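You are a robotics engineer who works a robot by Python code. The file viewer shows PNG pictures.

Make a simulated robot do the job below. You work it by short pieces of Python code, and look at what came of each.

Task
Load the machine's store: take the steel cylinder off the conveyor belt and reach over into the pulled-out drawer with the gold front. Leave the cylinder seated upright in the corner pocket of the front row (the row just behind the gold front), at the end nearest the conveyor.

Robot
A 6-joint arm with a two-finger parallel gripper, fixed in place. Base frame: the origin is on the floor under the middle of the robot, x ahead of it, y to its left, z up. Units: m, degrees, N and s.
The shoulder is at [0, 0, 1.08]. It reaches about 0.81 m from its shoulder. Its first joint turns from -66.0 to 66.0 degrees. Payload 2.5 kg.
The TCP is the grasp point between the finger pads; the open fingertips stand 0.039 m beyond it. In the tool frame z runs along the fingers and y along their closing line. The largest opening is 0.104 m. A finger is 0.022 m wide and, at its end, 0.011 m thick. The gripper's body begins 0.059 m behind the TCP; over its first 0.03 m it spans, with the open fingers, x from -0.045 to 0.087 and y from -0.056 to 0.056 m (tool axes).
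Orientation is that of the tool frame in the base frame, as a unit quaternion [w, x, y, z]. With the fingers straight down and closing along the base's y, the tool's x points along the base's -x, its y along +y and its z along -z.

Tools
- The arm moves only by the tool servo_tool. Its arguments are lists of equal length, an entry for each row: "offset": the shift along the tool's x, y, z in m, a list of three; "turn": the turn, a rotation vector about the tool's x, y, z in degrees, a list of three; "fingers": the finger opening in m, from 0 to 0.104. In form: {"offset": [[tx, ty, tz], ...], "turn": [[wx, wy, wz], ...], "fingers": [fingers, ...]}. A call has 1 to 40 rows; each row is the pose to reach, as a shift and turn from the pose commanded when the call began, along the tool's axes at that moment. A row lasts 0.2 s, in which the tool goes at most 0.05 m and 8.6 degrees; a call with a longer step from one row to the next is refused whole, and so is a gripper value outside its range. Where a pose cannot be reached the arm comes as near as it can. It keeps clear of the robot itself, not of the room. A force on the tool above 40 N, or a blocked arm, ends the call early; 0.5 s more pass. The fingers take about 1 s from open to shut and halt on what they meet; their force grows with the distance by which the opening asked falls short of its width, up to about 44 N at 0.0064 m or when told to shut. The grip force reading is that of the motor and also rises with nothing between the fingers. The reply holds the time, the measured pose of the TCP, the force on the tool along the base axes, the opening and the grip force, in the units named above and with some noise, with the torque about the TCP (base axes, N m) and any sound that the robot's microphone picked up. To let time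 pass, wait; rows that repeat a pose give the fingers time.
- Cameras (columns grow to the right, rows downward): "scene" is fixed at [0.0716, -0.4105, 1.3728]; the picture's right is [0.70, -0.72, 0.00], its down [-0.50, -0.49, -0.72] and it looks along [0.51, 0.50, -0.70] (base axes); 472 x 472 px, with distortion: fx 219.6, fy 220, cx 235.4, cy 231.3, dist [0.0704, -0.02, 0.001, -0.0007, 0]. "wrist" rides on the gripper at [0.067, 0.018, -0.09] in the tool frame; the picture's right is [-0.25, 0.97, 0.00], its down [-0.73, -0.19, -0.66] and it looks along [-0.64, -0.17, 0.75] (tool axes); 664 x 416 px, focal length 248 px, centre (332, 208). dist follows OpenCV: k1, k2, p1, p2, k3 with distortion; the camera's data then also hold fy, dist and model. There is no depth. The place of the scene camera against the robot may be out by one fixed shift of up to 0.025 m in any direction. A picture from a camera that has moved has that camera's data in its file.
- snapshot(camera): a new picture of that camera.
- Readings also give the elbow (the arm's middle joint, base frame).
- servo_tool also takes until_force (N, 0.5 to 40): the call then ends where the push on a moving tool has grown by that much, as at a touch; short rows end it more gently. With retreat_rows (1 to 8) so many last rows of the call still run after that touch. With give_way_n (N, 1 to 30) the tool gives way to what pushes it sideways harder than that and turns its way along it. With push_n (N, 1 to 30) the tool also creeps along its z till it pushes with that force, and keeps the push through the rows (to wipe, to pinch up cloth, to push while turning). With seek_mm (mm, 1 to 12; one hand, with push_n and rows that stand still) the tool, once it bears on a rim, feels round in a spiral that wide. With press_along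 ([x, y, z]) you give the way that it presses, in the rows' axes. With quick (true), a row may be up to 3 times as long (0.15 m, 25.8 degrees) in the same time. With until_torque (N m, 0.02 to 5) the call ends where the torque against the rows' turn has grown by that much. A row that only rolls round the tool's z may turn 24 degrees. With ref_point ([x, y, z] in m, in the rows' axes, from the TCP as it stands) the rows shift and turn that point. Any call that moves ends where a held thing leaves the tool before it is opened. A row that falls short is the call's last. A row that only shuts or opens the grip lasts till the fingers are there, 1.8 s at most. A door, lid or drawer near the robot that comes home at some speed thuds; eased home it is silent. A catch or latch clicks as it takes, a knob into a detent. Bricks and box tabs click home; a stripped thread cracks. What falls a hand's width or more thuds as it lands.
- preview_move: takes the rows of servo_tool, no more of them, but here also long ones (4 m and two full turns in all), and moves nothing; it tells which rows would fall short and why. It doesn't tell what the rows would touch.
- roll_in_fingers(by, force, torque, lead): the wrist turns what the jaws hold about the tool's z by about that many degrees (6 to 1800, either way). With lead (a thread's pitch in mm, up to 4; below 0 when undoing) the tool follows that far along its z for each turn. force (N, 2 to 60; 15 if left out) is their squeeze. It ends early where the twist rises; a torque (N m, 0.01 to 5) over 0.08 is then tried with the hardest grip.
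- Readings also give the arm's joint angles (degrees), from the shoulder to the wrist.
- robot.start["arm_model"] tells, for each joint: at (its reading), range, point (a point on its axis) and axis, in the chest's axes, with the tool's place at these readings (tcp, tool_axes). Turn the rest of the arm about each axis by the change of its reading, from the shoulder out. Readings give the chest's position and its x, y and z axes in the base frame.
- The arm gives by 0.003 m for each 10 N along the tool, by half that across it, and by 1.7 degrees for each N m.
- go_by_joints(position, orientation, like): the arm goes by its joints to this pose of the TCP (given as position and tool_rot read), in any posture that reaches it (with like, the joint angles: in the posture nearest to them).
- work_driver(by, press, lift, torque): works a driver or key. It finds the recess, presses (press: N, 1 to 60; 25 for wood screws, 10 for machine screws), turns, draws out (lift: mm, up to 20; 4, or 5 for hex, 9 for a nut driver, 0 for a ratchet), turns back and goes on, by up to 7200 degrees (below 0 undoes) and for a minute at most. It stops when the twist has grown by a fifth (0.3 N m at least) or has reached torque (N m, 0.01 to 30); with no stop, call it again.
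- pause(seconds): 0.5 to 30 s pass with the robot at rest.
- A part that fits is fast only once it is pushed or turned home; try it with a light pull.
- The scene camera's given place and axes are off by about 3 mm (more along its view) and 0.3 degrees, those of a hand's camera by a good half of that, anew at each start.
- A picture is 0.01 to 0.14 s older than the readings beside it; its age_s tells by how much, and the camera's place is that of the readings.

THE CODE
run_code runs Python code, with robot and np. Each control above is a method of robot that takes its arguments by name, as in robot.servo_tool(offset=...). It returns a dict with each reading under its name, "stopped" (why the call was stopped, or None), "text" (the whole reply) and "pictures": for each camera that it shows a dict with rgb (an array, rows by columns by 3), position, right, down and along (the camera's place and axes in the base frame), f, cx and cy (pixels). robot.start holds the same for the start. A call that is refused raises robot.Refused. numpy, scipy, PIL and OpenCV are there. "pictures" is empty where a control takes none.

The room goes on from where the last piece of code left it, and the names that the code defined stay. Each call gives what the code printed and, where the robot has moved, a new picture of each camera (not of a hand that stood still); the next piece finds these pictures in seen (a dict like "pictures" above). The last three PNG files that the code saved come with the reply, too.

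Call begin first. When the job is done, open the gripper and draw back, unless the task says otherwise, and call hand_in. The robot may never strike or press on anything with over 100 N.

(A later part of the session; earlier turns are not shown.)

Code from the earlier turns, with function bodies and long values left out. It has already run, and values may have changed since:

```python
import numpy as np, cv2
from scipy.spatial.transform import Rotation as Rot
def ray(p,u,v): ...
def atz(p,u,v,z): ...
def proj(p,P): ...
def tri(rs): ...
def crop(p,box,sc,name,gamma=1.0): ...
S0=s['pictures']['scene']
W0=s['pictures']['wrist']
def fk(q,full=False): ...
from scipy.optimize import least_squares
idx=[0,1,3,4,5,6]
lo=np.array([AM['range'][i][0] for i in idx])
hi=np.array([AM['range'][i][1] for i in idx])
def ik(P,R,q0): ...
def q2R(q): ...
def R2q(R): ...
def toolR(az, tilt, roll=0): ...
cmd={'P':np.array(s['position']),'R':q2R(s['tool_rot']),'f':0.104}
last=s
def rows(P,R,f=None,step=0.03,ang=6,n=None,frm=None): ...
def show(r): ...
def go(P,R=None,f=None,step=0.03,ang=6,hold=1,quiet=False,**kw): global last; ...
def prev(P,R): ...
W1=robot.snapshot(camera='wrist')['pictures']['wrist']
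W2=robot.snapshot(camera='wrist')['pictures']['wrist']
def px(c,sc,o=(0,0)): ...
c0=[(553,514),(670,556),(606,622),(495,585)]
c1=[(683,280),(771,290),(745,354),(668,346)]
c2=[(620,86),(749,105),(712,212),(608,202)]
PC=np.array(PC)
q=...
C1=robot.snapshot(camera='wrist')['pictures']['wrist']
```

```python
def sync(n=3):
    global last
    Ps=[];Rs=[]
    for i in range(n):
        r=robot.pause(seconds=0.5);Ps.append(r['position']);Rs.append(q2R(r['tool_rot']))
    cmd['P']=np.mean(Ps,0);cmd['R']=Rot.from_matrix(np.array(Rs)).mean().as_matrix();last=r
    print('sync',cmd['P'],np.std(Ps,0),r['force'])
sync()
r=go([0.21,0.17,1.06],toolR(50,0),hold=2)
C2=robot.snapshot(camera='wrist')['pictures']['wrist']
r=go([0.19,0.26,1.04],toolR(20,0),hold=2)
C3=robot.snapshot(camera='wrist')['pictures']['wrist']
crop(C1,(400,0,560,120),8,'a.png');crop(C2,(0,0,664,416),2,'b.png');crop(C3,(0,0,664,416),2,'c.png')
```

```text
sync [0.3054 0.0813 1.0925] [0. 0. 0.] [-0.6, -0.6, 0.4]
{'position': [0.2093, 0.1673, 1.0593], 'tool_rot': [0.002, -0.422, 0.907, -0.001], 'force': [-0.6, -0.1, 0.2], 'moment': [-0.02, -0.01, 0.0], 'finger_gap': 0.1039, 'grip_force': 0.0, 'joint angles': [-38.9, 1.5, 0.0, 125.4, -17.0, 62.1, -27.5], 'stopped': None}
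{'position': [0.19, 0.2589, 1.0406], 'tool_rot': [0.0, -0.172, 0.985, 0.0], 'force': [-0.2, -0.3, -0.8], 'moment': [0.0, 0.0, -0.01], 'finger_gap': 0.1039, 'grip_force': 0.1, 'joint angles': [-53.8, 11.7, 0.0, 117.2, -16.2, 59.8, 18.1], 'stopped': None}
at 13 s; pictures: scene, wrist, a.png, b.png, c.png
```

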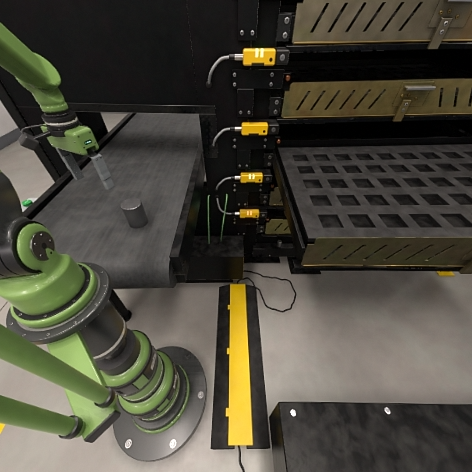

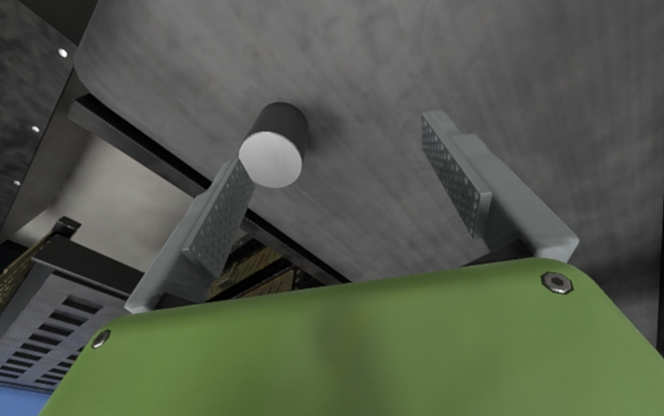

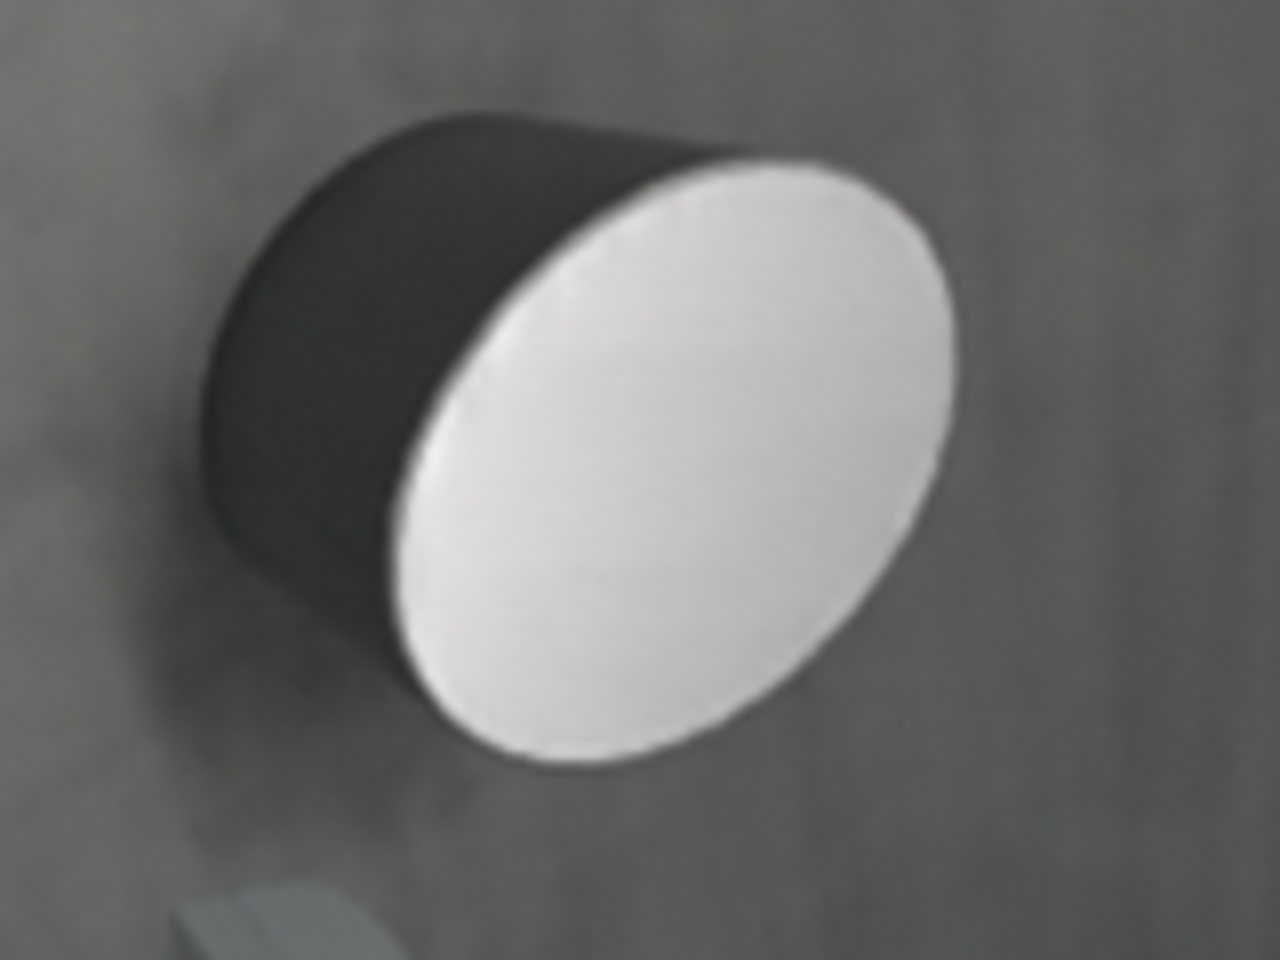

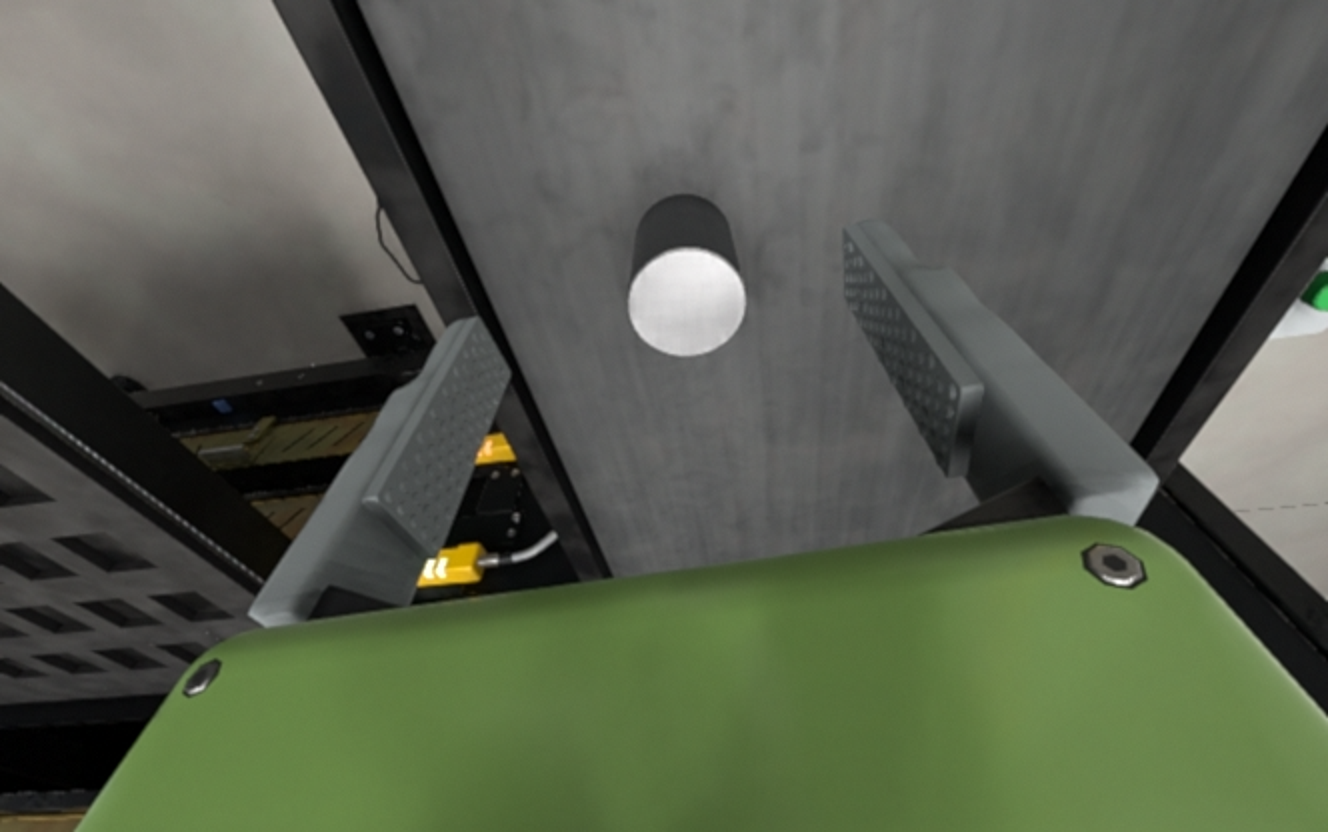

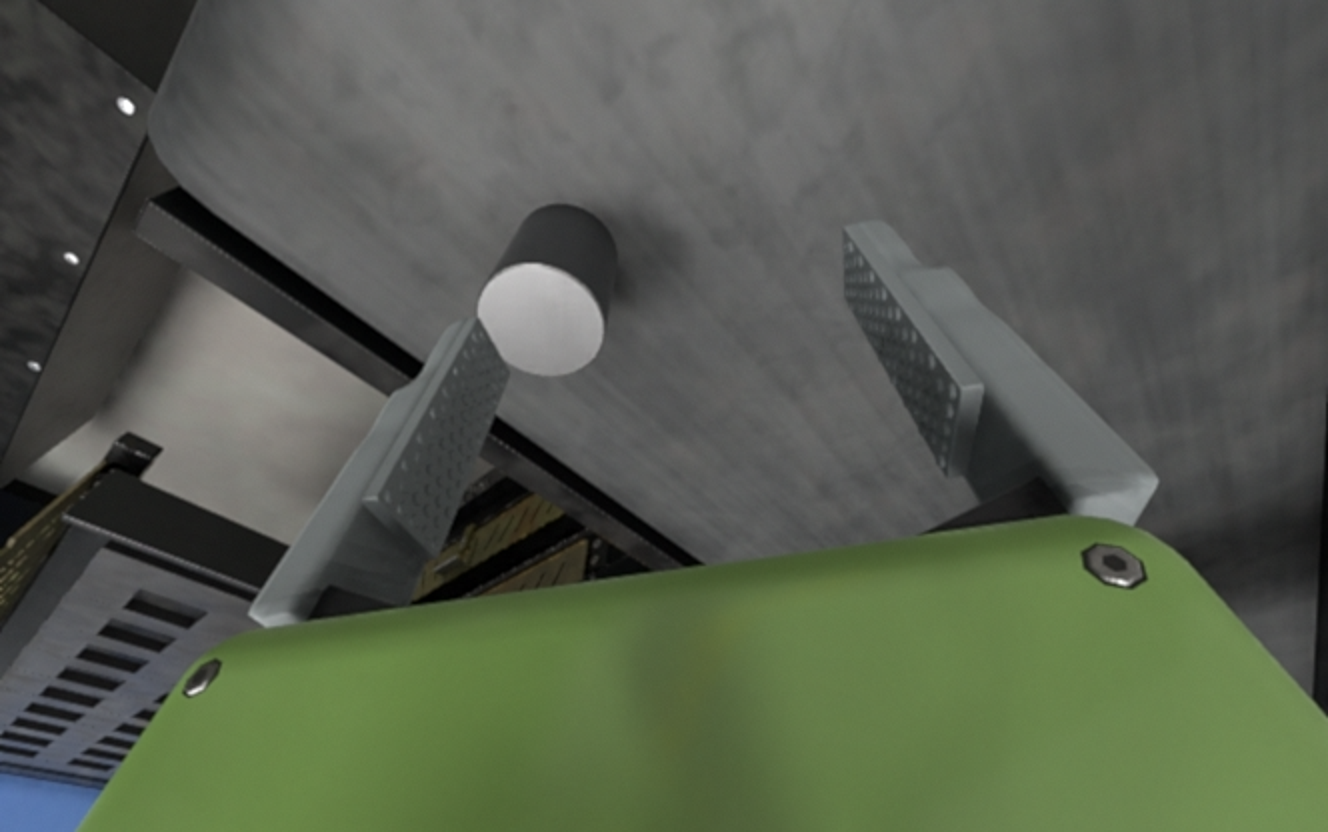

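```python
from scipy import ndimage as ndi
def topedge(p,seed,thr,rad=60):
    g=p['rgb'].astype(float).mean(2);pts=[]
    for a in np.radians(np.arange(0,360,6)):
        t=np.arange(5,rad,0.1);u=seed[0]+t*np.cos(a);v=seed[1]+t*np.sin(a)
        val=ndi.map_coordinates(g,[v,u],order=1)
        k=np.argmax(val<thr)
        if k>25 and k<len(t)-25:
            mid=(val[k-22]+val[k+22])/2;kk=k-22+np.argmax(val[k-22:k+23]<mid)
            pts.append((u[kk],v[kk]))
    return np.array(pts)
E=[(C1,topedge(C1,(484,57),135)),(C2,topedge(C2,(343,150),150)),(C3,topedge(C3,(270,159),135))]
def res(x):
    out=[]
    for p,e in E:
        for u,v in e:
            P=atz(p,u,v,x[2]);out.append(np.hypot(*(P[:2]-x[:2]))-x[3])
    return np.array(out)
f=least_squares(res,[0.25,0.23,0.92,0.025],loss='soft_l1',f_scale=0.0005);print(f.x,np.std(f.fun),[len(e) for p,e in E])
cy=f.x
for p,pts in [(C1,[px(c,8,(400,0)) for c in [(202,420),(240,290),(320,188),(420,122),(210,490)]]),(C2,[px(c,2) for c in [(685,194),(655,205),(715,206)]]),(C3,[px(c,2) for c in [(560,203),(600,217),(617,255)]])]:
    g=least_squares(lambda z:[np.hypot(*(atz(p,u,v,z[0])[:2]-cy[:2]))-cy[3] for u,v in pts],[0.85]);print(g.x,g.fun)
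```

```text
[0.2458 0.2047 0.9272 0.0294] 0.0007277572231269071 [60, 60, 60]
[0.849] [ 0.0001 -0.0001 -0.0002  0.0005 -0.0001]
[0.851] [ 0.0003 -0.0004 -0.0001]
[0.8457] [ 0.0002  0.0002 -0.0014]
at 13 s; pictures: none, as the robot has not moved
```

```python
PK=np.array([0.6882,-0.2530,0.911]);CY=np.array([0.2458,0.2047,0.907])
rng=np.random.default_rng(0)
def allik(P,R,n=14):
    out=[]
    for i in range(n):
        q0=np.zeros(7);q0[idx]=rng.uniform(lo,hi);q0[0]=-np.degrees(np.arctan2(P[1],P[0]));q0[1]=40;q0[3]=70
        q,e=ik(P,R,q0)
        if e<0.01 and not any(np.abs(q-o).max()<2 for o in out): out.append(q)
    return out
for tilt in (38,42,46,50,55):
    for roll in (0,180):
        print(tilt,roll,[np.round(q).tolist() for q in allik(PK,toolR(-20,tilt,roll),8)],[np.round(q).tolist() for q in allik(PK+[0,0,0.06],toolR(-20,tilt,roll),4)][:1])
for az in (-60,-40,-20,0,20,40,80,100,120):
    for roll in (0,180):
        print('pick',az,roll,[np.round(q).tolist() for q in allik(CY,toolR(az,48,roll),8)])
```

```text
38 0 [] []
38 180 [] []
42 0 [[20.0, 78.0, 0.0, 30.0, -9.0, 35.0, -9.0]] [[20.0, 73.0, 0.0, 28.0, -11.0, 43.0, -11.0]]
42 180 [[20.0, 78.0, 0.0, 30.0, -9.0, 35.0, 171.0]] [[20.0, 73.0, 0.0, 28.0, -11.0, 43.0, 168.0]]
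46 0 [[20.0, 75.0, 0.0, 39.0, -5.0, 23.0, -6.0]] [[20.0, 69.0, 0.0, 39.0, -7.0, 30.0, -8.0]]
46 180 [] [[20.0, 69.0, 0.0, 39.0, -7.0, 30.0, 172.0]]
50 0 [[20.0, 73.0, 0.0, 46.0, -2.0, 13.0, -4.0]] [[20.0, 67.0, 0.0, 46.0, -4.0, 20.0, -6.0]]
50 180 [] []
55 0 [[20.0, 72.0, 0.0, 52.0, 7.0, 2.0, -8.0]] [[20.0, 65.0, 0.0, 53.0, -0.0, 8.0, -4.0]]
55 180 [[20.0, 72.0, 0.0, 52.0, 7.0, 2.0, 172.0]] []
pick -60 0 [[-64.0, 46.0, 0.0, 113.0, -65.0, 72.0, 140.0], [-64.0, 46.0, 0.0, 113.0, 155.0, -72.0, 0.0]]
pick -60 180 [[-64.0, 46.0, 0.0, 113.0, -65.0, 72.0, -40.0]]
pick -40 0 []
pick -40 180 []
pick -20 0 []
pick -20 180 []
pick 0 0 []
pick 0 180 []
pick 20 0 []
pick 20 180 []
pick 40 0 []
pick 40 180 []
pick 80 0 []
pick 80 180 []
pick 100 0 [[-11.0, 40.0, 0.0, 136.0, 73.0, 56.0, 170.0], [-11.0, 40.0, 0.0, 136.0, -77.0, -56.0, 20.0]]
pick 100 180 [[-11.0, 40.0, 0.0, 136.0, 73.0, 56.0, -10.0], [-11.0, 40.0, 0.0, 136.0, -77.0, -56.0, -160.0]]
pick 120 0 [[-12.0, 43.0, 0.0, 124.0, -101.0, -62.0, 32.0]]
pick 120 180 [[-12.0, 43.0, 0.0, 124.0, 46.0, 62.0, -1.0], [-12.0, 43.0, 0.0, 124.0, -101.0, -62.0, -148.0]]
at 13 s; pictures: none, as the robot has not moved
```

```python
from scipy.spatial.transform import Slerp
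def simpath(q,way,n=10,verbose=True):
    P0,R0=fk(q);worst=0;Q=[]
    for P,R in way:
        sl=Slerp([0,1],Rot.from_matrix([R0,R]))
        for t in np.linspace(0,1,n+1)[1:]:
            q,e=ik(P0+(np.array(P)-P0)*t,sl(t).as_matrix(),q);worst=max(worst,e);Q.append(q)
        if verbose: print(np.round(P,3),np.round(q),round(worst,3))
        P0,R0=np.array(P),R
    Q=np.array(Q)
    print('min',Q.min(0).round(),'max',Q.max(0).round(),'step',np.abs(np.diff(Q,axis=0)).max(0).round(),'worst',round(worst,3))
    return q
qn=np.array(last['joint angles'])
T=46
for azf in (10,0,-10):
    print('---',azf)
    way=[([0.30,0.16,1.05],toolR(-65,0)),([0.27,0.16,1.02],toolR(115,T,180)),(CY,toolR(115,T,180)),(CY+[0,0,0.10],toolR(115,T,180)),
     ([0.42,0.10,1.01],toolR(75,T,180)),([0.55,-0.07,1.01],toolR(35,T,180)),(PK+[0,0,0.08],toolR(azf,T,180)),(PK,toolR(azf,T,180))]
    simpath(qn,way)
```

```text
--- 10
[0.3  0.16 1.05] [-28.  14.   0. 112. -17.  64.  76.] 0.0
[0.27 0.16 1.02] [ -4.  24.   0. 121.  26.  77.  15.] 0.0
[0.246 0.205 0.907] [-13.  41.   0. 128.  52.  58.  -1.] 0.0
[0.246 0.205 1.007] [-13.  24.   0. 126.  37.  69.  16.] 0.0
[0.42 0.1  1.01] [  7.  31.   0. 110.  47.  62.  35.] 0.0
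[ 0.55 -0.07  1.01] [20. 40.  0. 91. 55. 46. 62.] 0.0
[ 0.688 -0.253  0.991] [ 27.  80.   0.  11.  16.  62. 115.] 0.625
[ 0.688 -0.253  0.911] [ 27.  88.   0.  11.  21.  55. 112.] 0.625
min [-51.  11.   0.  11. -17.  46.  -1.] max [ 27.  88.   0. 128.  55.  77. 115.] step [ 3.  9.  0. 19.  8.  7.  7.] worst 0.625
--- 0
[0.3  0.16 1.05] [-28.  14.   0. 112. -17.  64.  76.] 0.0
[0.27 0.16 1.02] [ -4.  24.   0. 121.  26.  77.  15.] 0.0
[0.246 0.205 0.907] [-13.  41.   0. 128.  52.  58.  -1.] 0.0
[0.246 0.205 1.007] [-13.  24.   0. 126.  37.  69.  16.] 0.0
[0.42 0.1  1.01] [  7.  31.   0. 110.  47.  62.  35.] 0.0
[ 0.55 -0.07  1.01] [20. 40.  0. 91. 55. 46. 62.] 0.0
[ 0.688 -0.253  0.991] [ 25.  73.   0.  26.  15.  48. 128.] 0.0
[ 0.688 -0.253  0.911] [ 25.  80.   0.  28.  24.  39. 123.] 0.0
min [-51.  11.   0.  26. -17.  39.  -1.] max [ 25.  80.   0. 128.  55.  77. 128.] step [ 3.  7.  0. 15. 10.  6.  9.] worst 0.0
--- -10
[0.3  0.16 1.05] [-28.  14.   0. 112. -17.  64.  76.] 0.0
[0.27 0.16 1.02] [ -4.  24.   0. 121.  26.  77.  15.] 0.0
[0.246 0.205 0.907] [-13.  41.   0. 128.  52.  58.  -1.] 0.0
[0.246 0.205 1.007] [-13.  24.   0. 126.  37.  69.  16.] 0.0
[0.42 0.1  1.01] [  7.  31.   0. 110.  47.  62.  35.] 0.0
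[ 0.55 -0.07  1.01] [20. 40.  0. 91. 55. 46. 62.] 0.0
[ 0.688 -0.253  0.991] [ 23.  69.   0.  35.   8.  37. 147.] 0.0
[ 0.688 -0.253  0.911] [ 23.  76.   0.  37.  16.  28. 143.] 0.0
min [-51.  11.   0.  35. -17.  28.  -1.] max [ 23.  76.   0. 128.  56.  77. 147.] step [ 3.  6.  0. 12. 11.  5. 12.] worst 0.0
at 13 s; pictures: none, as the robot has not moved
```

```python
sync(1)
r=go([0.30,0.16,1.06],toolR(-65,0),hold=2)
RG=toolR(115,46,180)
pre=CY-RG[:,2]*0.11+[0,0,0.03]
print(pre)
prev(pre,RG)
r=go(pre,RG,hold=3,step=0.02,ang=4)
G1=robot.snapshot(camera='wrist')['pictures']['wrist']
```

```text
sync [0.19   0.2586 1.0406] [0. 0. 0.] [-0.3, -0.2, -0.3]
{'position': [0.3001, 0.1614, 1.0604], 'tool_rot': [0.001, 0.537, 0.843, 0.001], 'force': [-0.2, 0.1, 0.6], 'moment': [0.04, 0.02, -0.01], 'finger_gap': 0.1039, 'grip_force': 0.0, 'joint angles': [-28.2, 12.8, 0.0, 110.8, -18.1, 65.9, 75.3], 'stopped': None}
[0.2792 0.133  1.0134]
every row is in reach
{'position': [0.2789, 0.1334, 1.0151], 'tool_rot': [-0.329, 0.495, 0.776, 0.212], 'force': [0.0, 0.1, 0.2], 'moment': [-0.01, 0.03, -0.01], 'finger_gap': 0.1039, 'grip_force': 0.1, 'joint angles': [0.4, 25.4, 0.0, 119.9, 23.0, 78.6, 11.6], 'stopped': None}
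at 20 s; pictures: scene, wrist
```

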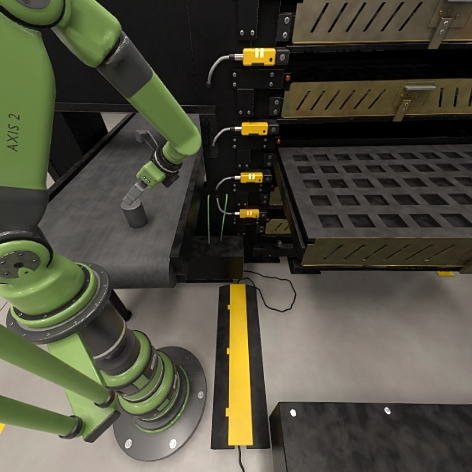

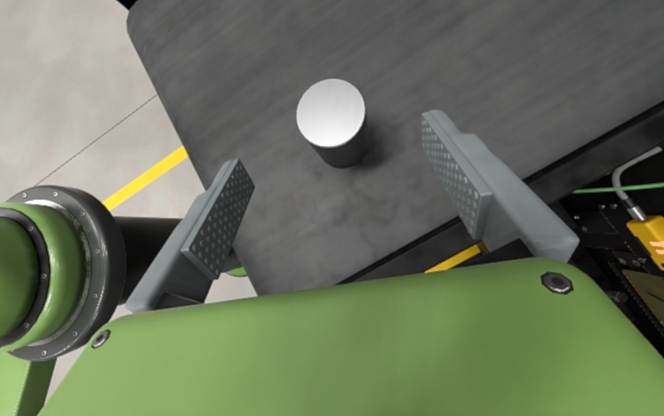

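```python
E.append((G1,topedge(G1,(331,113),140)))
f=least_squares(res,cy,loss='soft_l1',f_scale=0.0005);print(f.x,np.std(f.fun))
def circ(p,e,z):
    Ps=np.array([atz(p,u,v,z) for u,v in e])
    g=least_squares(lambda x:np.hypot(*(Ps[:,:2]-x[:2]).T)-x[2],[*Ps[:,:2].mean(0),0.03],loss='soft_l1',f_scale=0.0003);return g.x,np.std(g.fun)
for p,e in E: print(circ(p,e,f.x[2]))
sync(1)
r=go(CY-RG[:,2]*0.06+[0,0,0.0],RG,hold=3,step=0.012)
G2=robot.snapshot(camera='wrist')['pictures']['wrist']
```

```text
[0.2437 0.204  0.9301 0.0289] 0.0012541896962789418
(array([0.2459, 0.203 , 0.0292]), np.float64(0.00017703358267714291))
(array([0.245 , 0.2042, 0.029 ]), np.float64(0.00024265416954336182))
(array([0.2432, 0.2045, 0.0287]), np.float64(0.0007463968962385324))
(array([0.2418, 0.2038, 0.029 ]), np.float64(0.00014822498679060886))
sync [0.279  0.1334 1.0152] [0. 0. 0.] [-0.5, -0.8, -0.6]
{'position': [0.2657, 0.1663, 0.9462], 'tool_rot': [-0.328, 0.494, 0.777, 0.211], 'force': [-0.1, 0.6, 0.3], 'moment': [0.02, 0.04, -0.01], 'finger_gap': 0.1039, 'grip_force': 0.0, 'joint angles': [-5.1, 34.6, 0.0, 125.2, 37.8, 64.7, 5.5], 'stopped': None}
at 23 s; pictures: scene, wrist
```

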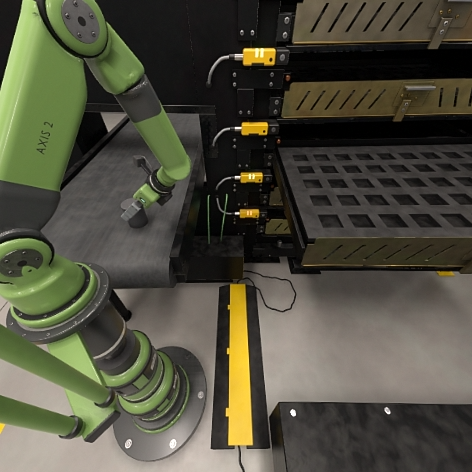

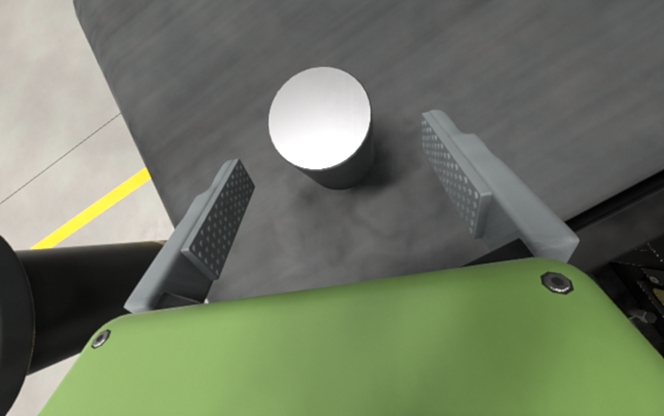

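```python
E.append((G2,topedge(G2,(320,118),150,80)))
for z in (0.927,0.929,0.931):
    print(z,[circ(p,e,z)[0] for p,e in E[-2:]])
sync(1)
CY=np.array([0.2430,0.2043,0.907])
r=go(CY,RG,hold=2,step=0.01,until_force=6)
G3=robot.snapshot(camera='wrist')['pictures']['wrist']
print(cmd['P'], Rot.from_matrix(q2R(r['tool_rot'])@RG.T).as_rotvec(degrees=True))
```

```text
0.927 [array([0.2409, 0.2051, 0.0295]), array([0.2418, 0.2053, 0.0292])]
0.929 [array([0.2415, 0.2043, 0.0292]), array([0.2425, 0.2045, 0.0288])]
0.931 [array([0.2421, 0.2035, 0.0289]), array([0.2432, 0.2038, 0.0283])]
sync [0.2656 0.1662 0.9462] [0. 0. 0.] [-0.2, -0.2, -0.6]
{'position': [0.2423, 0.2026, 0.9078], 'tool_rot': [-0.328, 0.495, 0.776, 0.211], 'force': [-0.6, 0.2, 0.0], 'moment': [-0.03, 0.0, 0.0], 'finger_gap': 0.1039, 'grip_force': 0.0, 'joint angles': [-12.4, 40.3, 0.0, 128.9, 52.9, 57.3, -1.5], 'stopped': None}
[0.243  0.2043 0.907 ] [-0.0002 -0.1741 -0.1335]
at 26 s; pictures: scene, wrist
```

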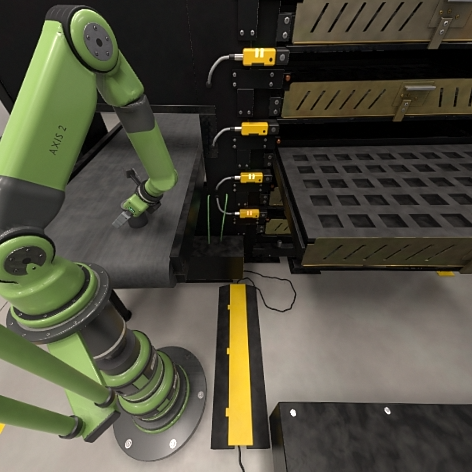

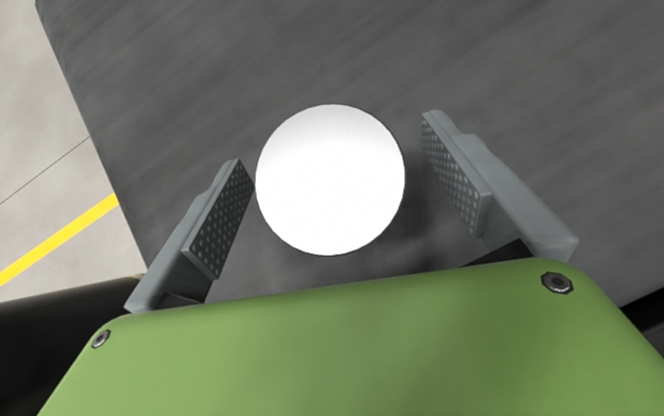

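```python
E.append((G3,topedge(G3,(331,180),170,100)))
for z in (0.926,0.927,0.928,0.929,0.931):
    print(z,[circ(p,e,z)[0] for p,e in E[-3:]])
Pm=np.array(last['position']);Rm=q2R(last['tool_rot'])
c=circ(*E[-1],0.928)[0];print('in tool',Rm.T@(np.array([c[0],c[1],Pm[2]])-Pm))
# pad corners in tool frame assuming y=+-0.052
for (u,v),y in [((235/1,159),-1),((254.5,187),-1),((421.5,114),1),((422,148),1),((481,193),1),((474,237),1),((189,251),-1),((216,280),-1)]:
    o,d=ray(G3,u,v);o=Rm.T@(o-Pm);d=Rm.T@d;print(o+d*(y*0.052-o[1])/d[1])
print(Rm.T@(G3['position']-Pm))
crop(G3,(120,80,600,320),3,'a.png')
```

```text
0.926 [array([0.2406, 0.2055, 0.0296]), array([0.2415, 0.2057, 0.0295]), array([0.242 , 0.2052, 0.0293])]
0.927 [array([0.2409, 0.2051, 0.0295]), array([0.2418, 0.2053, 0.0292]), array([0.2423, 0.205 , 0.029 ])]
0.928 [array([0.2412, 0.2047, 0.0293]), array([0.2422, 0.2049, 0.029 ]), array([0.2425, 0.2049, 0.0287])]
0.929 [array([0.2415, 0.2043, 0.0292]), array([0.2425, 0.2045, 0.0288]), array([0.2428, 0.2047, 0.0284])]
0.931 [array([0.2421, 0.2035, 0.0289]), array([0.2432, 0.2038, 0.0283]), array([0.2433, 0.2045, 0.0277])]
in tool [0.0014 0.0012 0.0014]
[ 0.013  -0.052   0.0296]
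[-0.009  -0.052   0.0328]
[0.0046 0.052  0.0471]
[-0.0171  0.052   0.0479]
[ 0.0054  0.052  -0.0254]
[-0.0165  0.052  -0.0257]
[ 0.0103 -0.052  -0.0323]
[-0.0082 -0.052  -0.033 ]
[ 0.0664  0.017  -0.0906]
at 26 s; pictures: a.png
```

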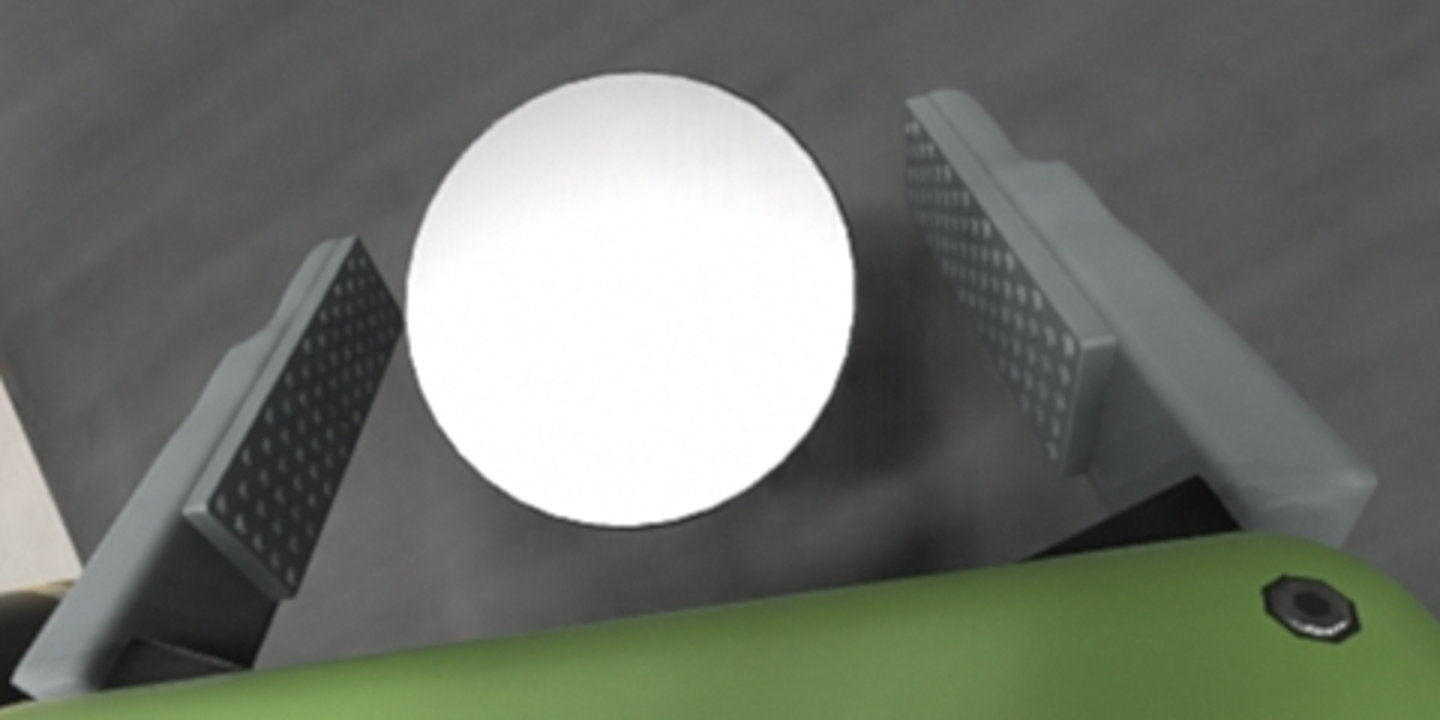

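```python
def corr(p,x):
    M=np.array([p['right'],p['down'],p['along']]).T
    M2=M@Rot.from_rotvec(x[3:6],degrees=True).as_matrix()
    q=dict(p);q['position']=np.array(p['position'])+M@(np.array(x[:3])/1000);q['right'],q['down'],q['along']=M2.T
    return q
CT=dict(G3);CT['position']=Rm.T@(G3['position']-Pm)
for k in ('right','down','along'): CT[k]=Rm.T@G3[k]
print({k:CT[k] for k in ('position','right','down','along')})
padpx=[px(c,3,(120,80)) for c in [(357,236),(404,322),(210,514),(293,596),(906,101),(907,205),(1083,345),(1062,475)]]
pockobs=[(W0,[px(a,4,(180,120)) for a in c0]),(W1,[px(a,6,(240,10)) for a in [(608,777),(875,812),(792,1003),(562,978)]]),(W2,[px(a,6,(240,0)) for a in [(417,256),(810,317),(700,637),(383,604)]])]
def pcorn(pk):
    a=np.radians(pk[3]);u=np.array([np.cos(a),np.sin(a),0]);v=np.array([np.sin(a),-np.cos(a),0]);h=pk[4]/2
    return np.array([pk[:3]+h*(i*u+j*v) for i,j in [(-1,-1),(1,-1),(1,1),(-1,1)]])
def resall(x,usepad=True):
    c=x[:6];cyl=x[6:10];pk=x[10:15];pd=x[15:19];out=[c[:3]/2.0,c[3:]/0.2]
    for p,e in E:
        p=corr(p,c);uv=e[::4];d=p['along']+np.outer((uv[:,0]-p['cx'])/p['f'],p['right'])+np.outer((uv[:,1]-p['cy'])/p['f'],p['down'])
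        t=(cyl[2]-p['position'][2])/d[:,2];P=p['position']+d*t[:,None]
        out.append((np.hypot(*(P[:,:2]-cyl[:2]).T)-cyl[3])/0.0015)
    for p,uv in pockobs:
        out.append((proj(corr(p,c),pcorn(pk))-np.array(uv)).ravel()/0.7)
    w,zt,zb,g=pd
    pads=np.array([[w,-g,zt],[-w,-g,zt],[w,-g,zb],[-w,-g,zb],[w,g,zt],[-w,g,zt],[w,g,zb],[-w,g,zb]])
    out.append((proj(corr(CT,c),pads)-np.array(padpx)).ravel()/1.0)
    out.append([(g-0.052)/0.0003,(zt-0.039)/0.001,(w-0.011)/0.0005])
    return np.concatenate(out)
x0=np.r_[np.zeros(6),0.243,0.204,0.928,0.029,0.688,-0.253,0.862,45,0.0635,0.011,0.039,-0.028,0.052]
F=least_squares(resall,x0,x_scale=np.r_[np.ones(3),np.ones(3)*.1,np.ones(7)*.001,1,np.ones(5)*.001],loss='soft_l1')
print(F.x,np.std(F.fun));print(F.fun[-43:].round(1))
CC=F.x[:6]
for p,e in E: print(circ(corr(p,CC),e,F.x[8])[0])
c=circ(corr(G3,CC),E[-1][1],F.x[8])[0];print('in tool',Rm.T@(np.array([c[0],c[1],Pm[2]])-Pm))
```

```text
{'position': array([ 0.0664,  0.017 , -0.0906]), 'right': array([-0.2528,  0.9675,  0.0004]), 'down': array([-0.7294, -0.1905, -0.657 ]), 'along': array([-0.6356, -0.1665,  0.7539])}
[ 1.8743 -1.3667 -1.7742 -0.1726  0.0796  0.1082  0.2437  0.2066  0.9276
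  0.0294  0.6886 -0.2508  0.8627 45.1384  0.0643  0.0102  0.0377 -0.0305
  0.0521] 0.4714375765494275
[-0.2 -0.3  0.1  0.1 -0.9  0.1 -1.3  0.1  0.7  0.4 -0.7 -0.   0.   0.6
 -0.2  0.8  1.  -0.2 -0.2 -0.9  0.4 -0.4  0.1 -0.   0.2  0.3  0.3 -1.1
 -1.1 -1.1  0.6  0.8 -0.5 -0.   0.1  0.1  0.2  0.2 -0.1 -0.3  0.3 -1.3
 -1.6]
[0.244  0.2069 0.0296]
[0.2438 0.2064 0.0295]
[0.2433 0.2059 0.0291]
[0.243  0.2066 0.0295]
[0.2438 0.2069 0.0293]
[0.2441 0.2066 0.0292]
in tool [0.002  0.0033 0.0021]
at 26 s; pictures: none, as the robot has not moved
```

```python
def nudge(d,w=None,f=None,hold=2,**kw):
    # d,w in base axes, relative to the commanded pose
    R=cmd['R'] if w is None else Rot.from_rotvec(w,degrees=True).as_matrix()@cmd['R']
    return go(cmd['P']+np.array(d),R,f=f,hold=hold,step=0.01,ang=3,**kw)
r=robot.pause(seconds=0.5)
r=nudge(np.array([0.2438,0.2067,0.9065])-np.array(r['position']))
r=robot.pause(seconds=1.0);show(r);F0=np.array(r['force']);M0=np.array(r['moment'])
r=robot.servo_tool(offset=[[0,0,0]]*2,turn=[[0,0,0]]*2,fingers=[0.07,0.07]);show(r)
r=robot.servo_tool(offset=[[0,0,0]]*4,turn=[[0,0,0]]*4,fingers=[0.0]*4);show(r);cmd['f']=0.0;last=r
G4=robot.snapshot(camera='wrist')['pictures']['wrist']
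```

```text
{'position': [0.2436, 0.2074, 0.9065], 'tool_rot': [-0.328, 0.494, 0.777, 0.211], 'force': [-0.1, -0.5, -0.2], 'moment': [0.03, -0.01, 0.02], 'finger_gap': 0.1039, 'grip_force': 0.0, 'joint angles': [-13.1, 40.7, 0.0, 128.4, 53.5, 57.2, -1.3], 'stopped': None}
{'position': [0.2437, 0.2075, 0.9066], 'tool_rot': [-0.328, 0.495, 0.776, 0.211], 'force': [0.4, 0.1, 0.0], 'moment': [0.02, 0.05, -0.01], 'finger_gap': 0.1039, 'grip_force': 0.1, 'joint angles': [-13.1, 40.7, 0.0, 128.3, 53.5, 57.2, -1.2], 'stopped': None}
{'position': [0.244, 0.2076, 0.9065], 'tool_rot': [-0.329, 0.491, 0.778, 0.21], 'force': [-0.3, 0.2, 0.6], 'moment': [-0.01, 0.01, 0.02], 'finger_gap': 0.07, 'grip_force': 0.1, 'joint angles': [-13.2, 40.8, 0.0, 128.0, 52.8, 57.5, -1.0], 'stopped': None}
{'position': [0.2444, 0.2083, 0.907], 'tool_rot': [-0.33, 0.492, 0.778, 0.209], 'force': [-0.4, -0.6, 0.3], 'moment': [0.45, 0.15, 0.11], 'finger_gap': 0.0596, 'grip_force': 43.5, 'joint angles': [-13.2, 40.8, 0.0, 127.9, 52.7, 57.5, -0.9], 'stopped': None}
at 31 s; pictures: scene, wrist
```

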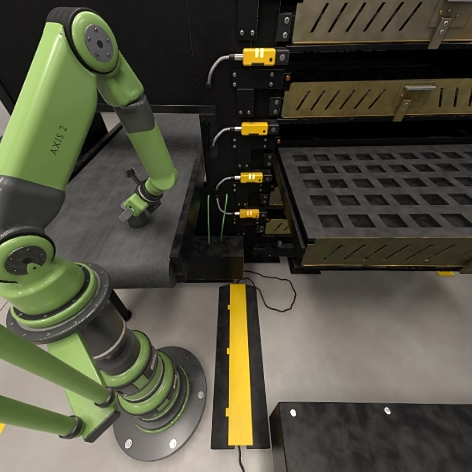

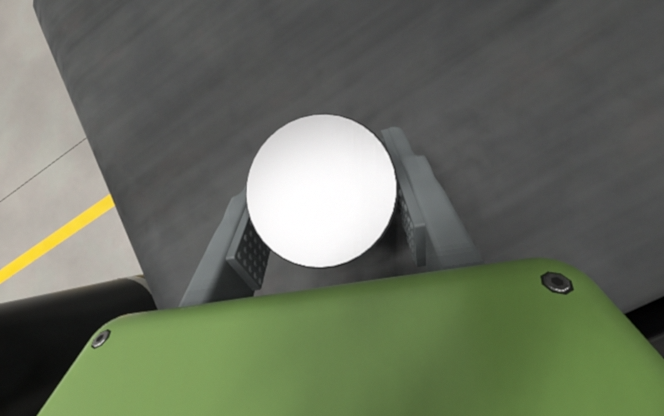

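```python
r=robot.pause(seconds=1.0);show(r)
def inhand(p,r,thr=170):
    Pm=np.array(r['position']);Rm=q2R(r['tool_rot']);pc=corr(p,CC)
    e=topedge(p,(321,191),thr,100)
    el=cv2.fitEllipse(e.astype(np.float32))
    g=least_squares(lambda x:[np.hypot(*(atz(pc,u,v,x[2])[:2]-x[:2]))-0.0293 for u,v in e],Pm+[0,0,0.02],loss='soft_l1',f_scale=0.0003)
    print('ellipse',np.round(el[0],2),np.round(el[1],1),'top',g.x,'rel',g.x-Pm,'tool',Rm.T@(g.x-Pm))
    return g.x
inhand(G4,r)
Pg=np.array(r['position']);Rg=q2R(r['tool_rot'])
r=go(cmd['P']+[0,0,0.03],step=0.004,hold=3)
r=robot.pause(seconds=1.0);show(r)
G5=robot.snapshot(camera='wrist')['pictures']['wrist'];inhand(G5,r)
print(Rot.from_matrix(q2R(r['tool_rot'])@RG.T).as_rotvec(degrees=True),Rot.from_matrix(Rg@RG.T).as_rotvec(degrees=True))
```

```text
{'position': [0.2443, 0.2083, 0.907], 'tool_rot': [-0.33, 0.492, 0.778, 0.21], 'force': [-0.4, -0.7, -0.3], 'moment': [0.3, 0.29, 0.02], 'finger_gap': 0.0596, 'grip_force': 43.3, 'joint angles': [-13.2, 40.9, 0.0, 127.9, 52.7, 57.6, -0.9], 'stopped': None}
ellipse [320.85 190.36] [148.7 153.9] top [0.2427 0.2071 0.9279] rel [-0.0016 -0.0012  0.0209] tool [ 0.0148 -0.002  -0.0148]
{'position': [0.2445, 0.2069, 0.9377], 'tool_rot': [-0.329, 0.495, 0.777, 0.208], 'force': [4.7, 0.4, 0.3], 'moment': [0.15, 0.02, -0.05], 'finger_gap': 0.0596, 'grip_force': 43.5, 'joint angles': [-13.3, 35.4, 0.0, 128.1, 48.0, 59.9, 5.0], 'stopped': None}
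{'position': [0.2445, 0.2068, 0.9377], 'tool_rot': [-0.329, 0.495, 0.777, 0.208], 'force': [3.1, -0.5, 0.3], 'moment': [-0.21, 0.11, 0.02], 'finger_gap': 0.0596, 'grip_force': 43.2, 'joint angles': [-13.3, 35.3, 0.0, 128.2, 48.2, 59.8, 5.1], 'stopped': None}
ellipse [334.   194.77] [113.3 117.1] top [0.2445 0.2091 0.926 ] rel [-0.      0.0023 -0.0117] tool [-0.0069  0.001   0.0097]
[-0.2344  0.0472  0.0606] [ 0.0894 -0.0871  0.3326]
at 35 s; pictures: scene, wrist
```

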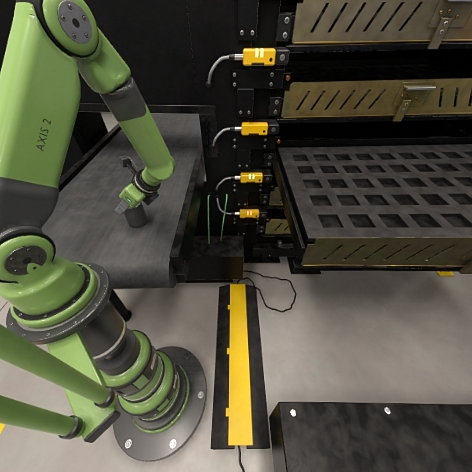

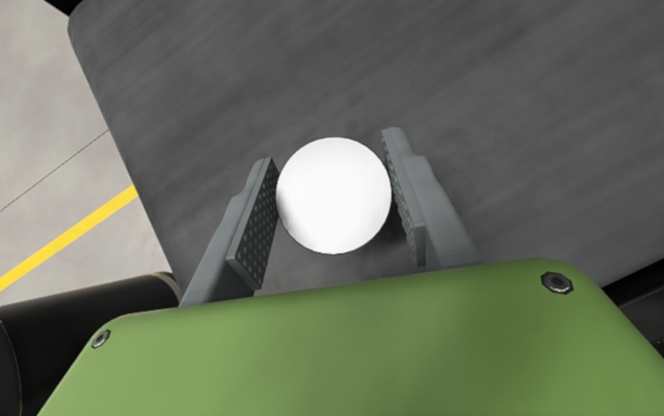

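```python
print(r['text'])
crop(G4,(160,90,500,320),4,'a.png',0.7);crop(G5,(160,90,500,320),4,'b.png',0.7)
crop(seen['scene'],(95,150,195,245),10,'c.png',0.7)
```

```text
clock: 35.3
position: [0.2445, 0.2068, 0.9377]
tool_rot: [-0.329, 0.495, 0.777, 0.208]
force: [3.1, -0.5, 0.3]
mean force: [4.34, -0.11, 0.06]
moment: [-0.21, 0.11, 0.02]
finger_gap: 0.0596
grip_force: 43.2
joint angles: [-13.3, 35.3, 0.0, 128.2, 48.2, 59.8, 5.1]
elbow: [0.2059, 0.0462, 1.3348]
chest position: [0.0006, -0.0006, 1.0784]
chest axes: [[1.0, 0.0, -0.0001], [0.0, 1.0, 0.0], [0.0001, 0.0, 1.0]]
at 35 s; pictures: a.png, b.png, c.png
```

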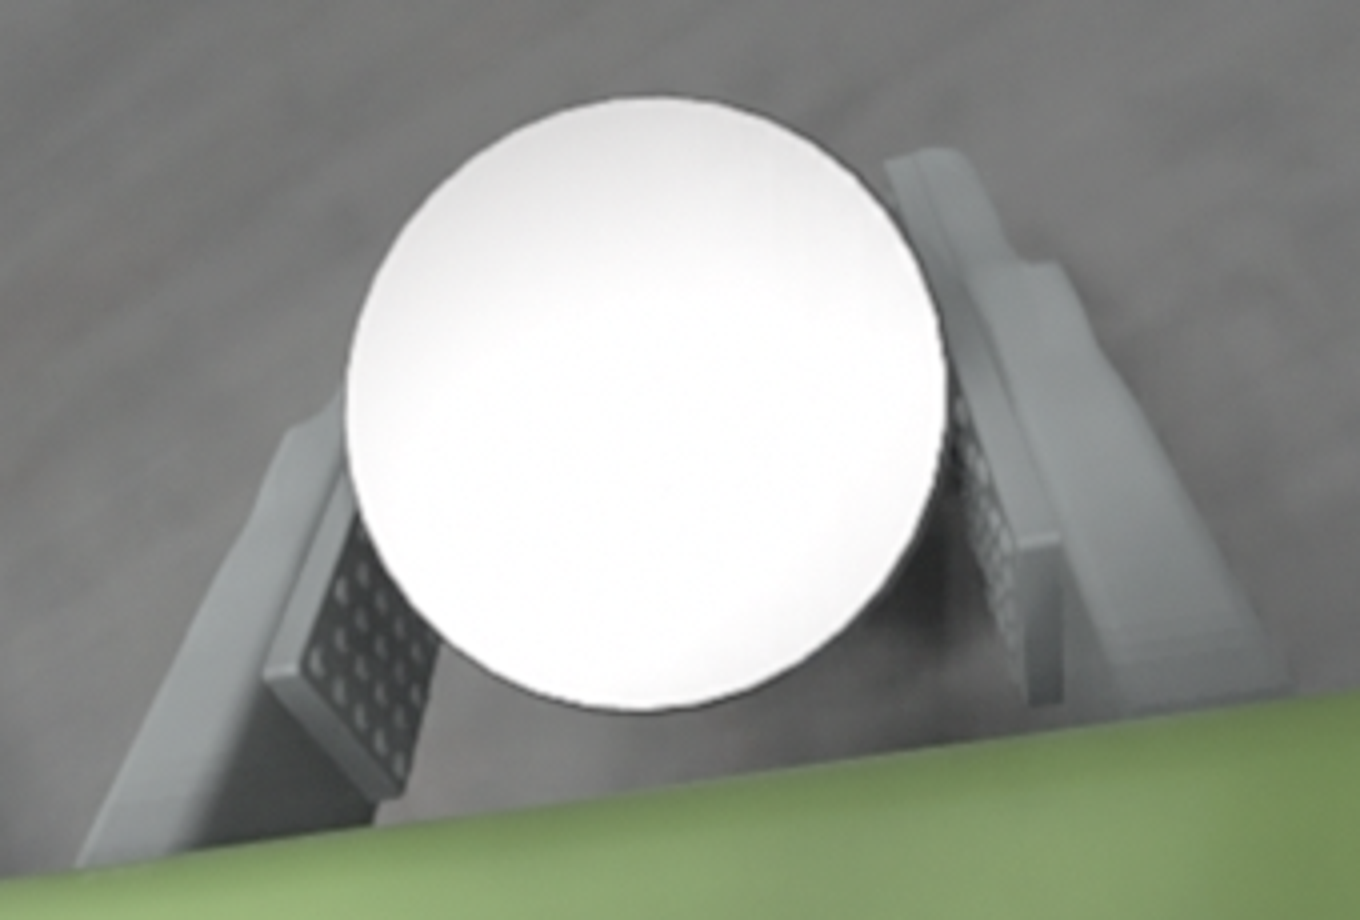

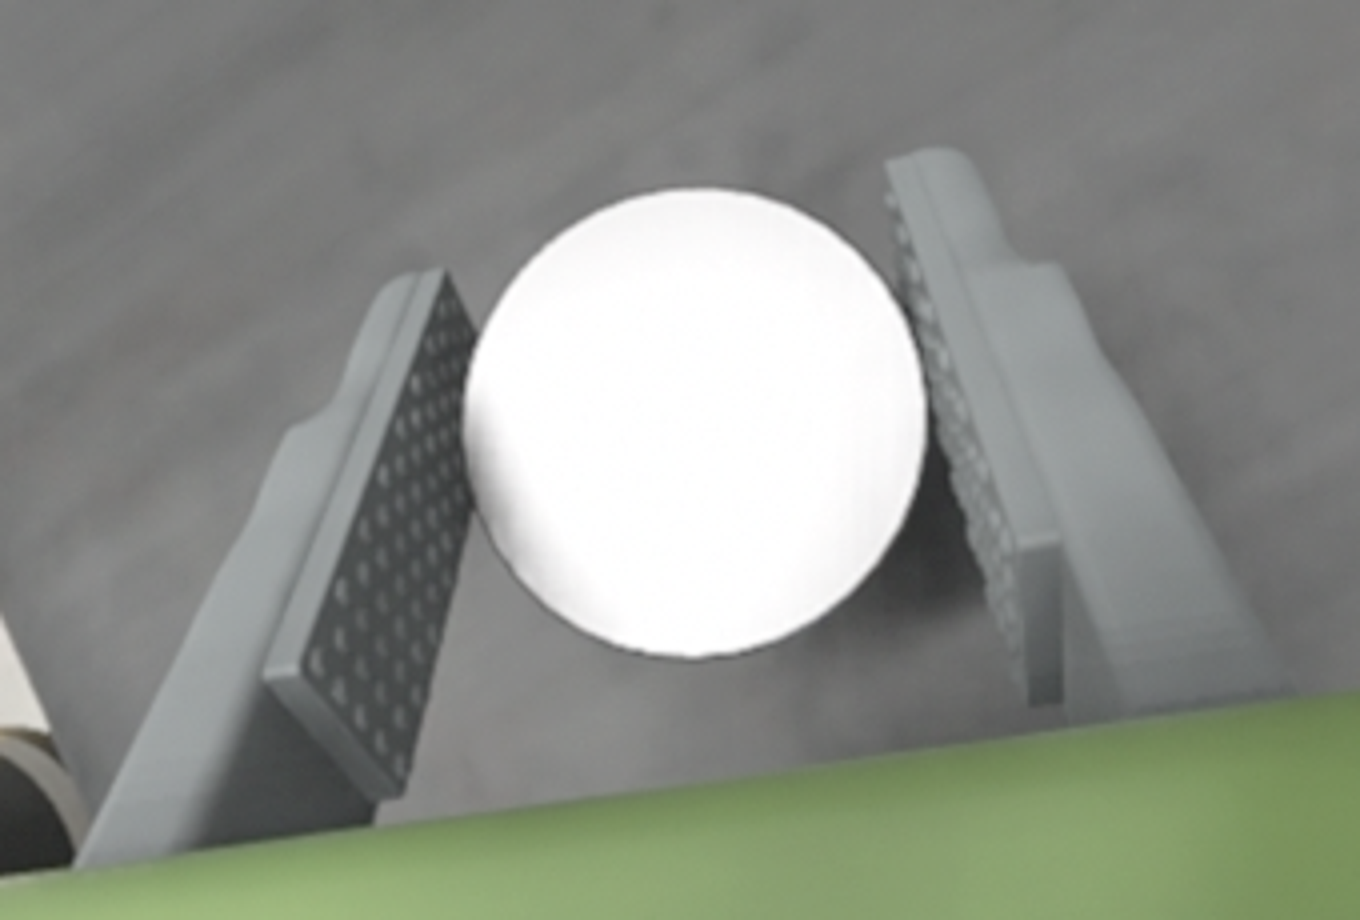

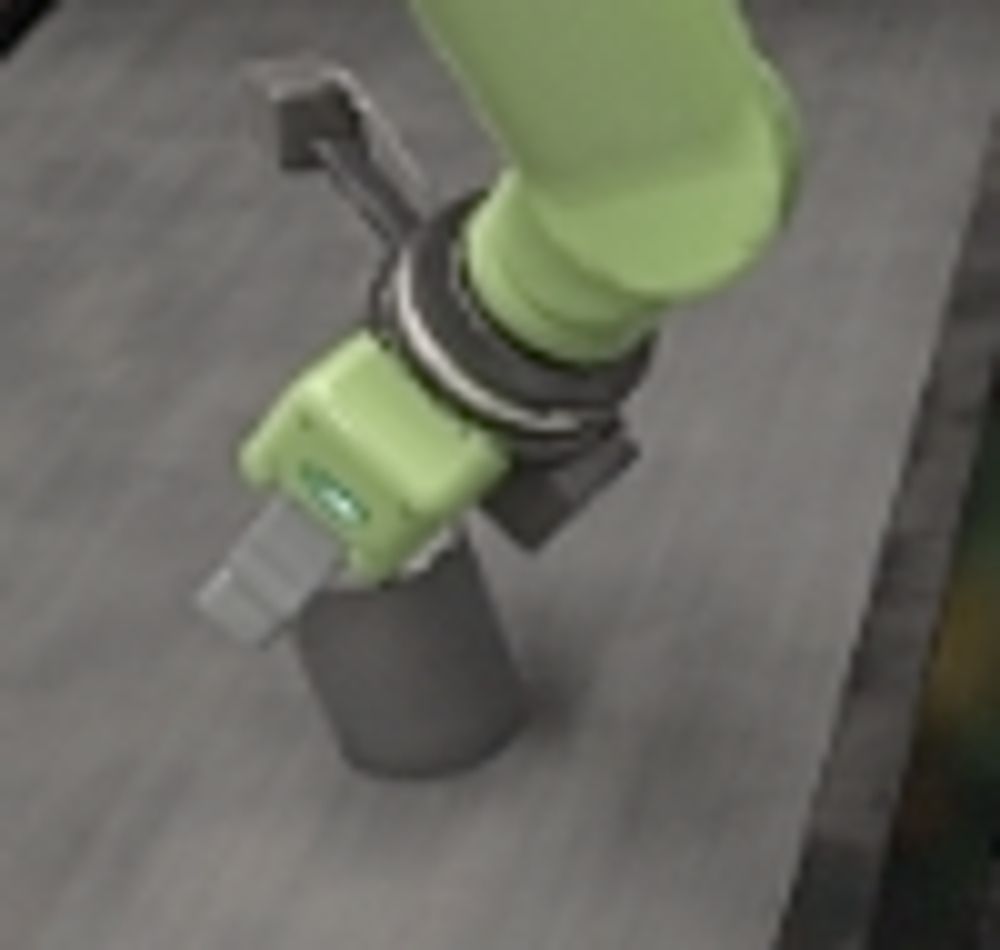

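```python
def fing(f,n=3):
    global last
    r=robot.servo_tool(offset=[[0,0,0]]*n,turn=[[0,0,0]]*n,fingers=[f]*n);cmd['f']=f;last=r;return r
def brief(r,t=''):
    print(t,'p',r['position'],'F',r['force'],'mean',r.get('mean force'),'M',r['moment'],'gap',r['finger_gap'],r['grip_force'],r['stopped'])
r=fing(0.085);brief(r,'open')
G6=robot.snapshot(camera='wrist')['pictures']['wrist'];c=inhand(G6,r)
c=circ(corr(G6,CC),topedge(G6,(330,192),170,100),0.9276)[0];print(c)
r=go(cmd['P']+np.array([c[0],c[1],0.897])-np.array(r['position']),step=0.008,hold=2,until_force=6)
r=robot.pause(seconds=0.5);brief(r)
G7=robot.snapshot(camera='wrist')['pictures']['wrist'];inhand(G7,r)
r=fing(0.057,4);brief(r,'light')
for i in range(4): brief(robot.pause(seconds=0.5))
```

```text
open p [0.2426, 0.2068, 0.9366] F [-0.3, 0.6, -0.1] mean [1.01, -0.1, -0.29] M [0.0, -0.02, -0.01] gap 0.0852 0.0 None
ellipse [335.68 195.56] [115.3 117.8] top [0.2433 0.2081 0.9281] rel [ 0.0007  0.0013 -0.0085] tool [-0.0055  0.0013  0.0065]
[0.2432 0.2082 0.0294]
{'position': [0.2442, 0.2085, 0.8967], 'tool_rot': [-0.333, 0.494, 0.776, 0.208], 'force': [0.2, -0.2, 0.4], 'moment': [0.01, -0.04, 0.0], 'finger_gap': 0.0852, 'grip_force': 0.1, 'joint angles': [-13.3, 42.9, 0.0, 127.5, 54.4, 57.1, -2.4], 'stopped': None}
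 p [0.2442, 0.2085, 0.8968] F [-0.2, 0.0, 0.5] mean [0.03, -0.04, -0.19] M [-0.01, 0.0, 0.03] gap 0.0852 0.1 None
ellipse [314.6  184.97] [164.2 171.6] top [0.2432 0.2079 0.9279] rel [-0.001  -0.0006  0.0311] tool [ 0.0224 -0.0013 -0.0216]
light p [0.2444, 0.2086, 0.8968] F [-0.7, 1.3, -0.4] mean [-0.13, -0.13, 0.22] M [-0.06, 0.09, 0.08] gap 0.0596 17.3 None
 p [0.2444, 0.2086, 0.8968] F [-0.5, -0.2, 0.6] mean [-0.45, -0.18, 0.28] M [0.22, -0.27, -0.1] gap 0.0596 16.7 None
 p [0.2444, 0.2086, 0.8968] F [0.4, 1.2, -0.4] mean [-0.18, 0.07, 0.18] M [0.04, -0.09, 0.08] gap 0.0596 17.1 None
 p [0.2444, 0.2086, 0.8968] F [-0.3, 1.2, -0.4] mean [-0.19, -0.35, 0.11] M [0.15, -0.14, 0.03] gap 0.0596 17.5 None
 p [0.2444, 0.2086, 0.8968] F [-0.5, 1.2, 0.6] mean [-0.32, 0.21, 0.07] M [0.27, -0.35, -0.05] gap 0.0596 16.7 None
at 43 s; pictures: scene, wrist
```

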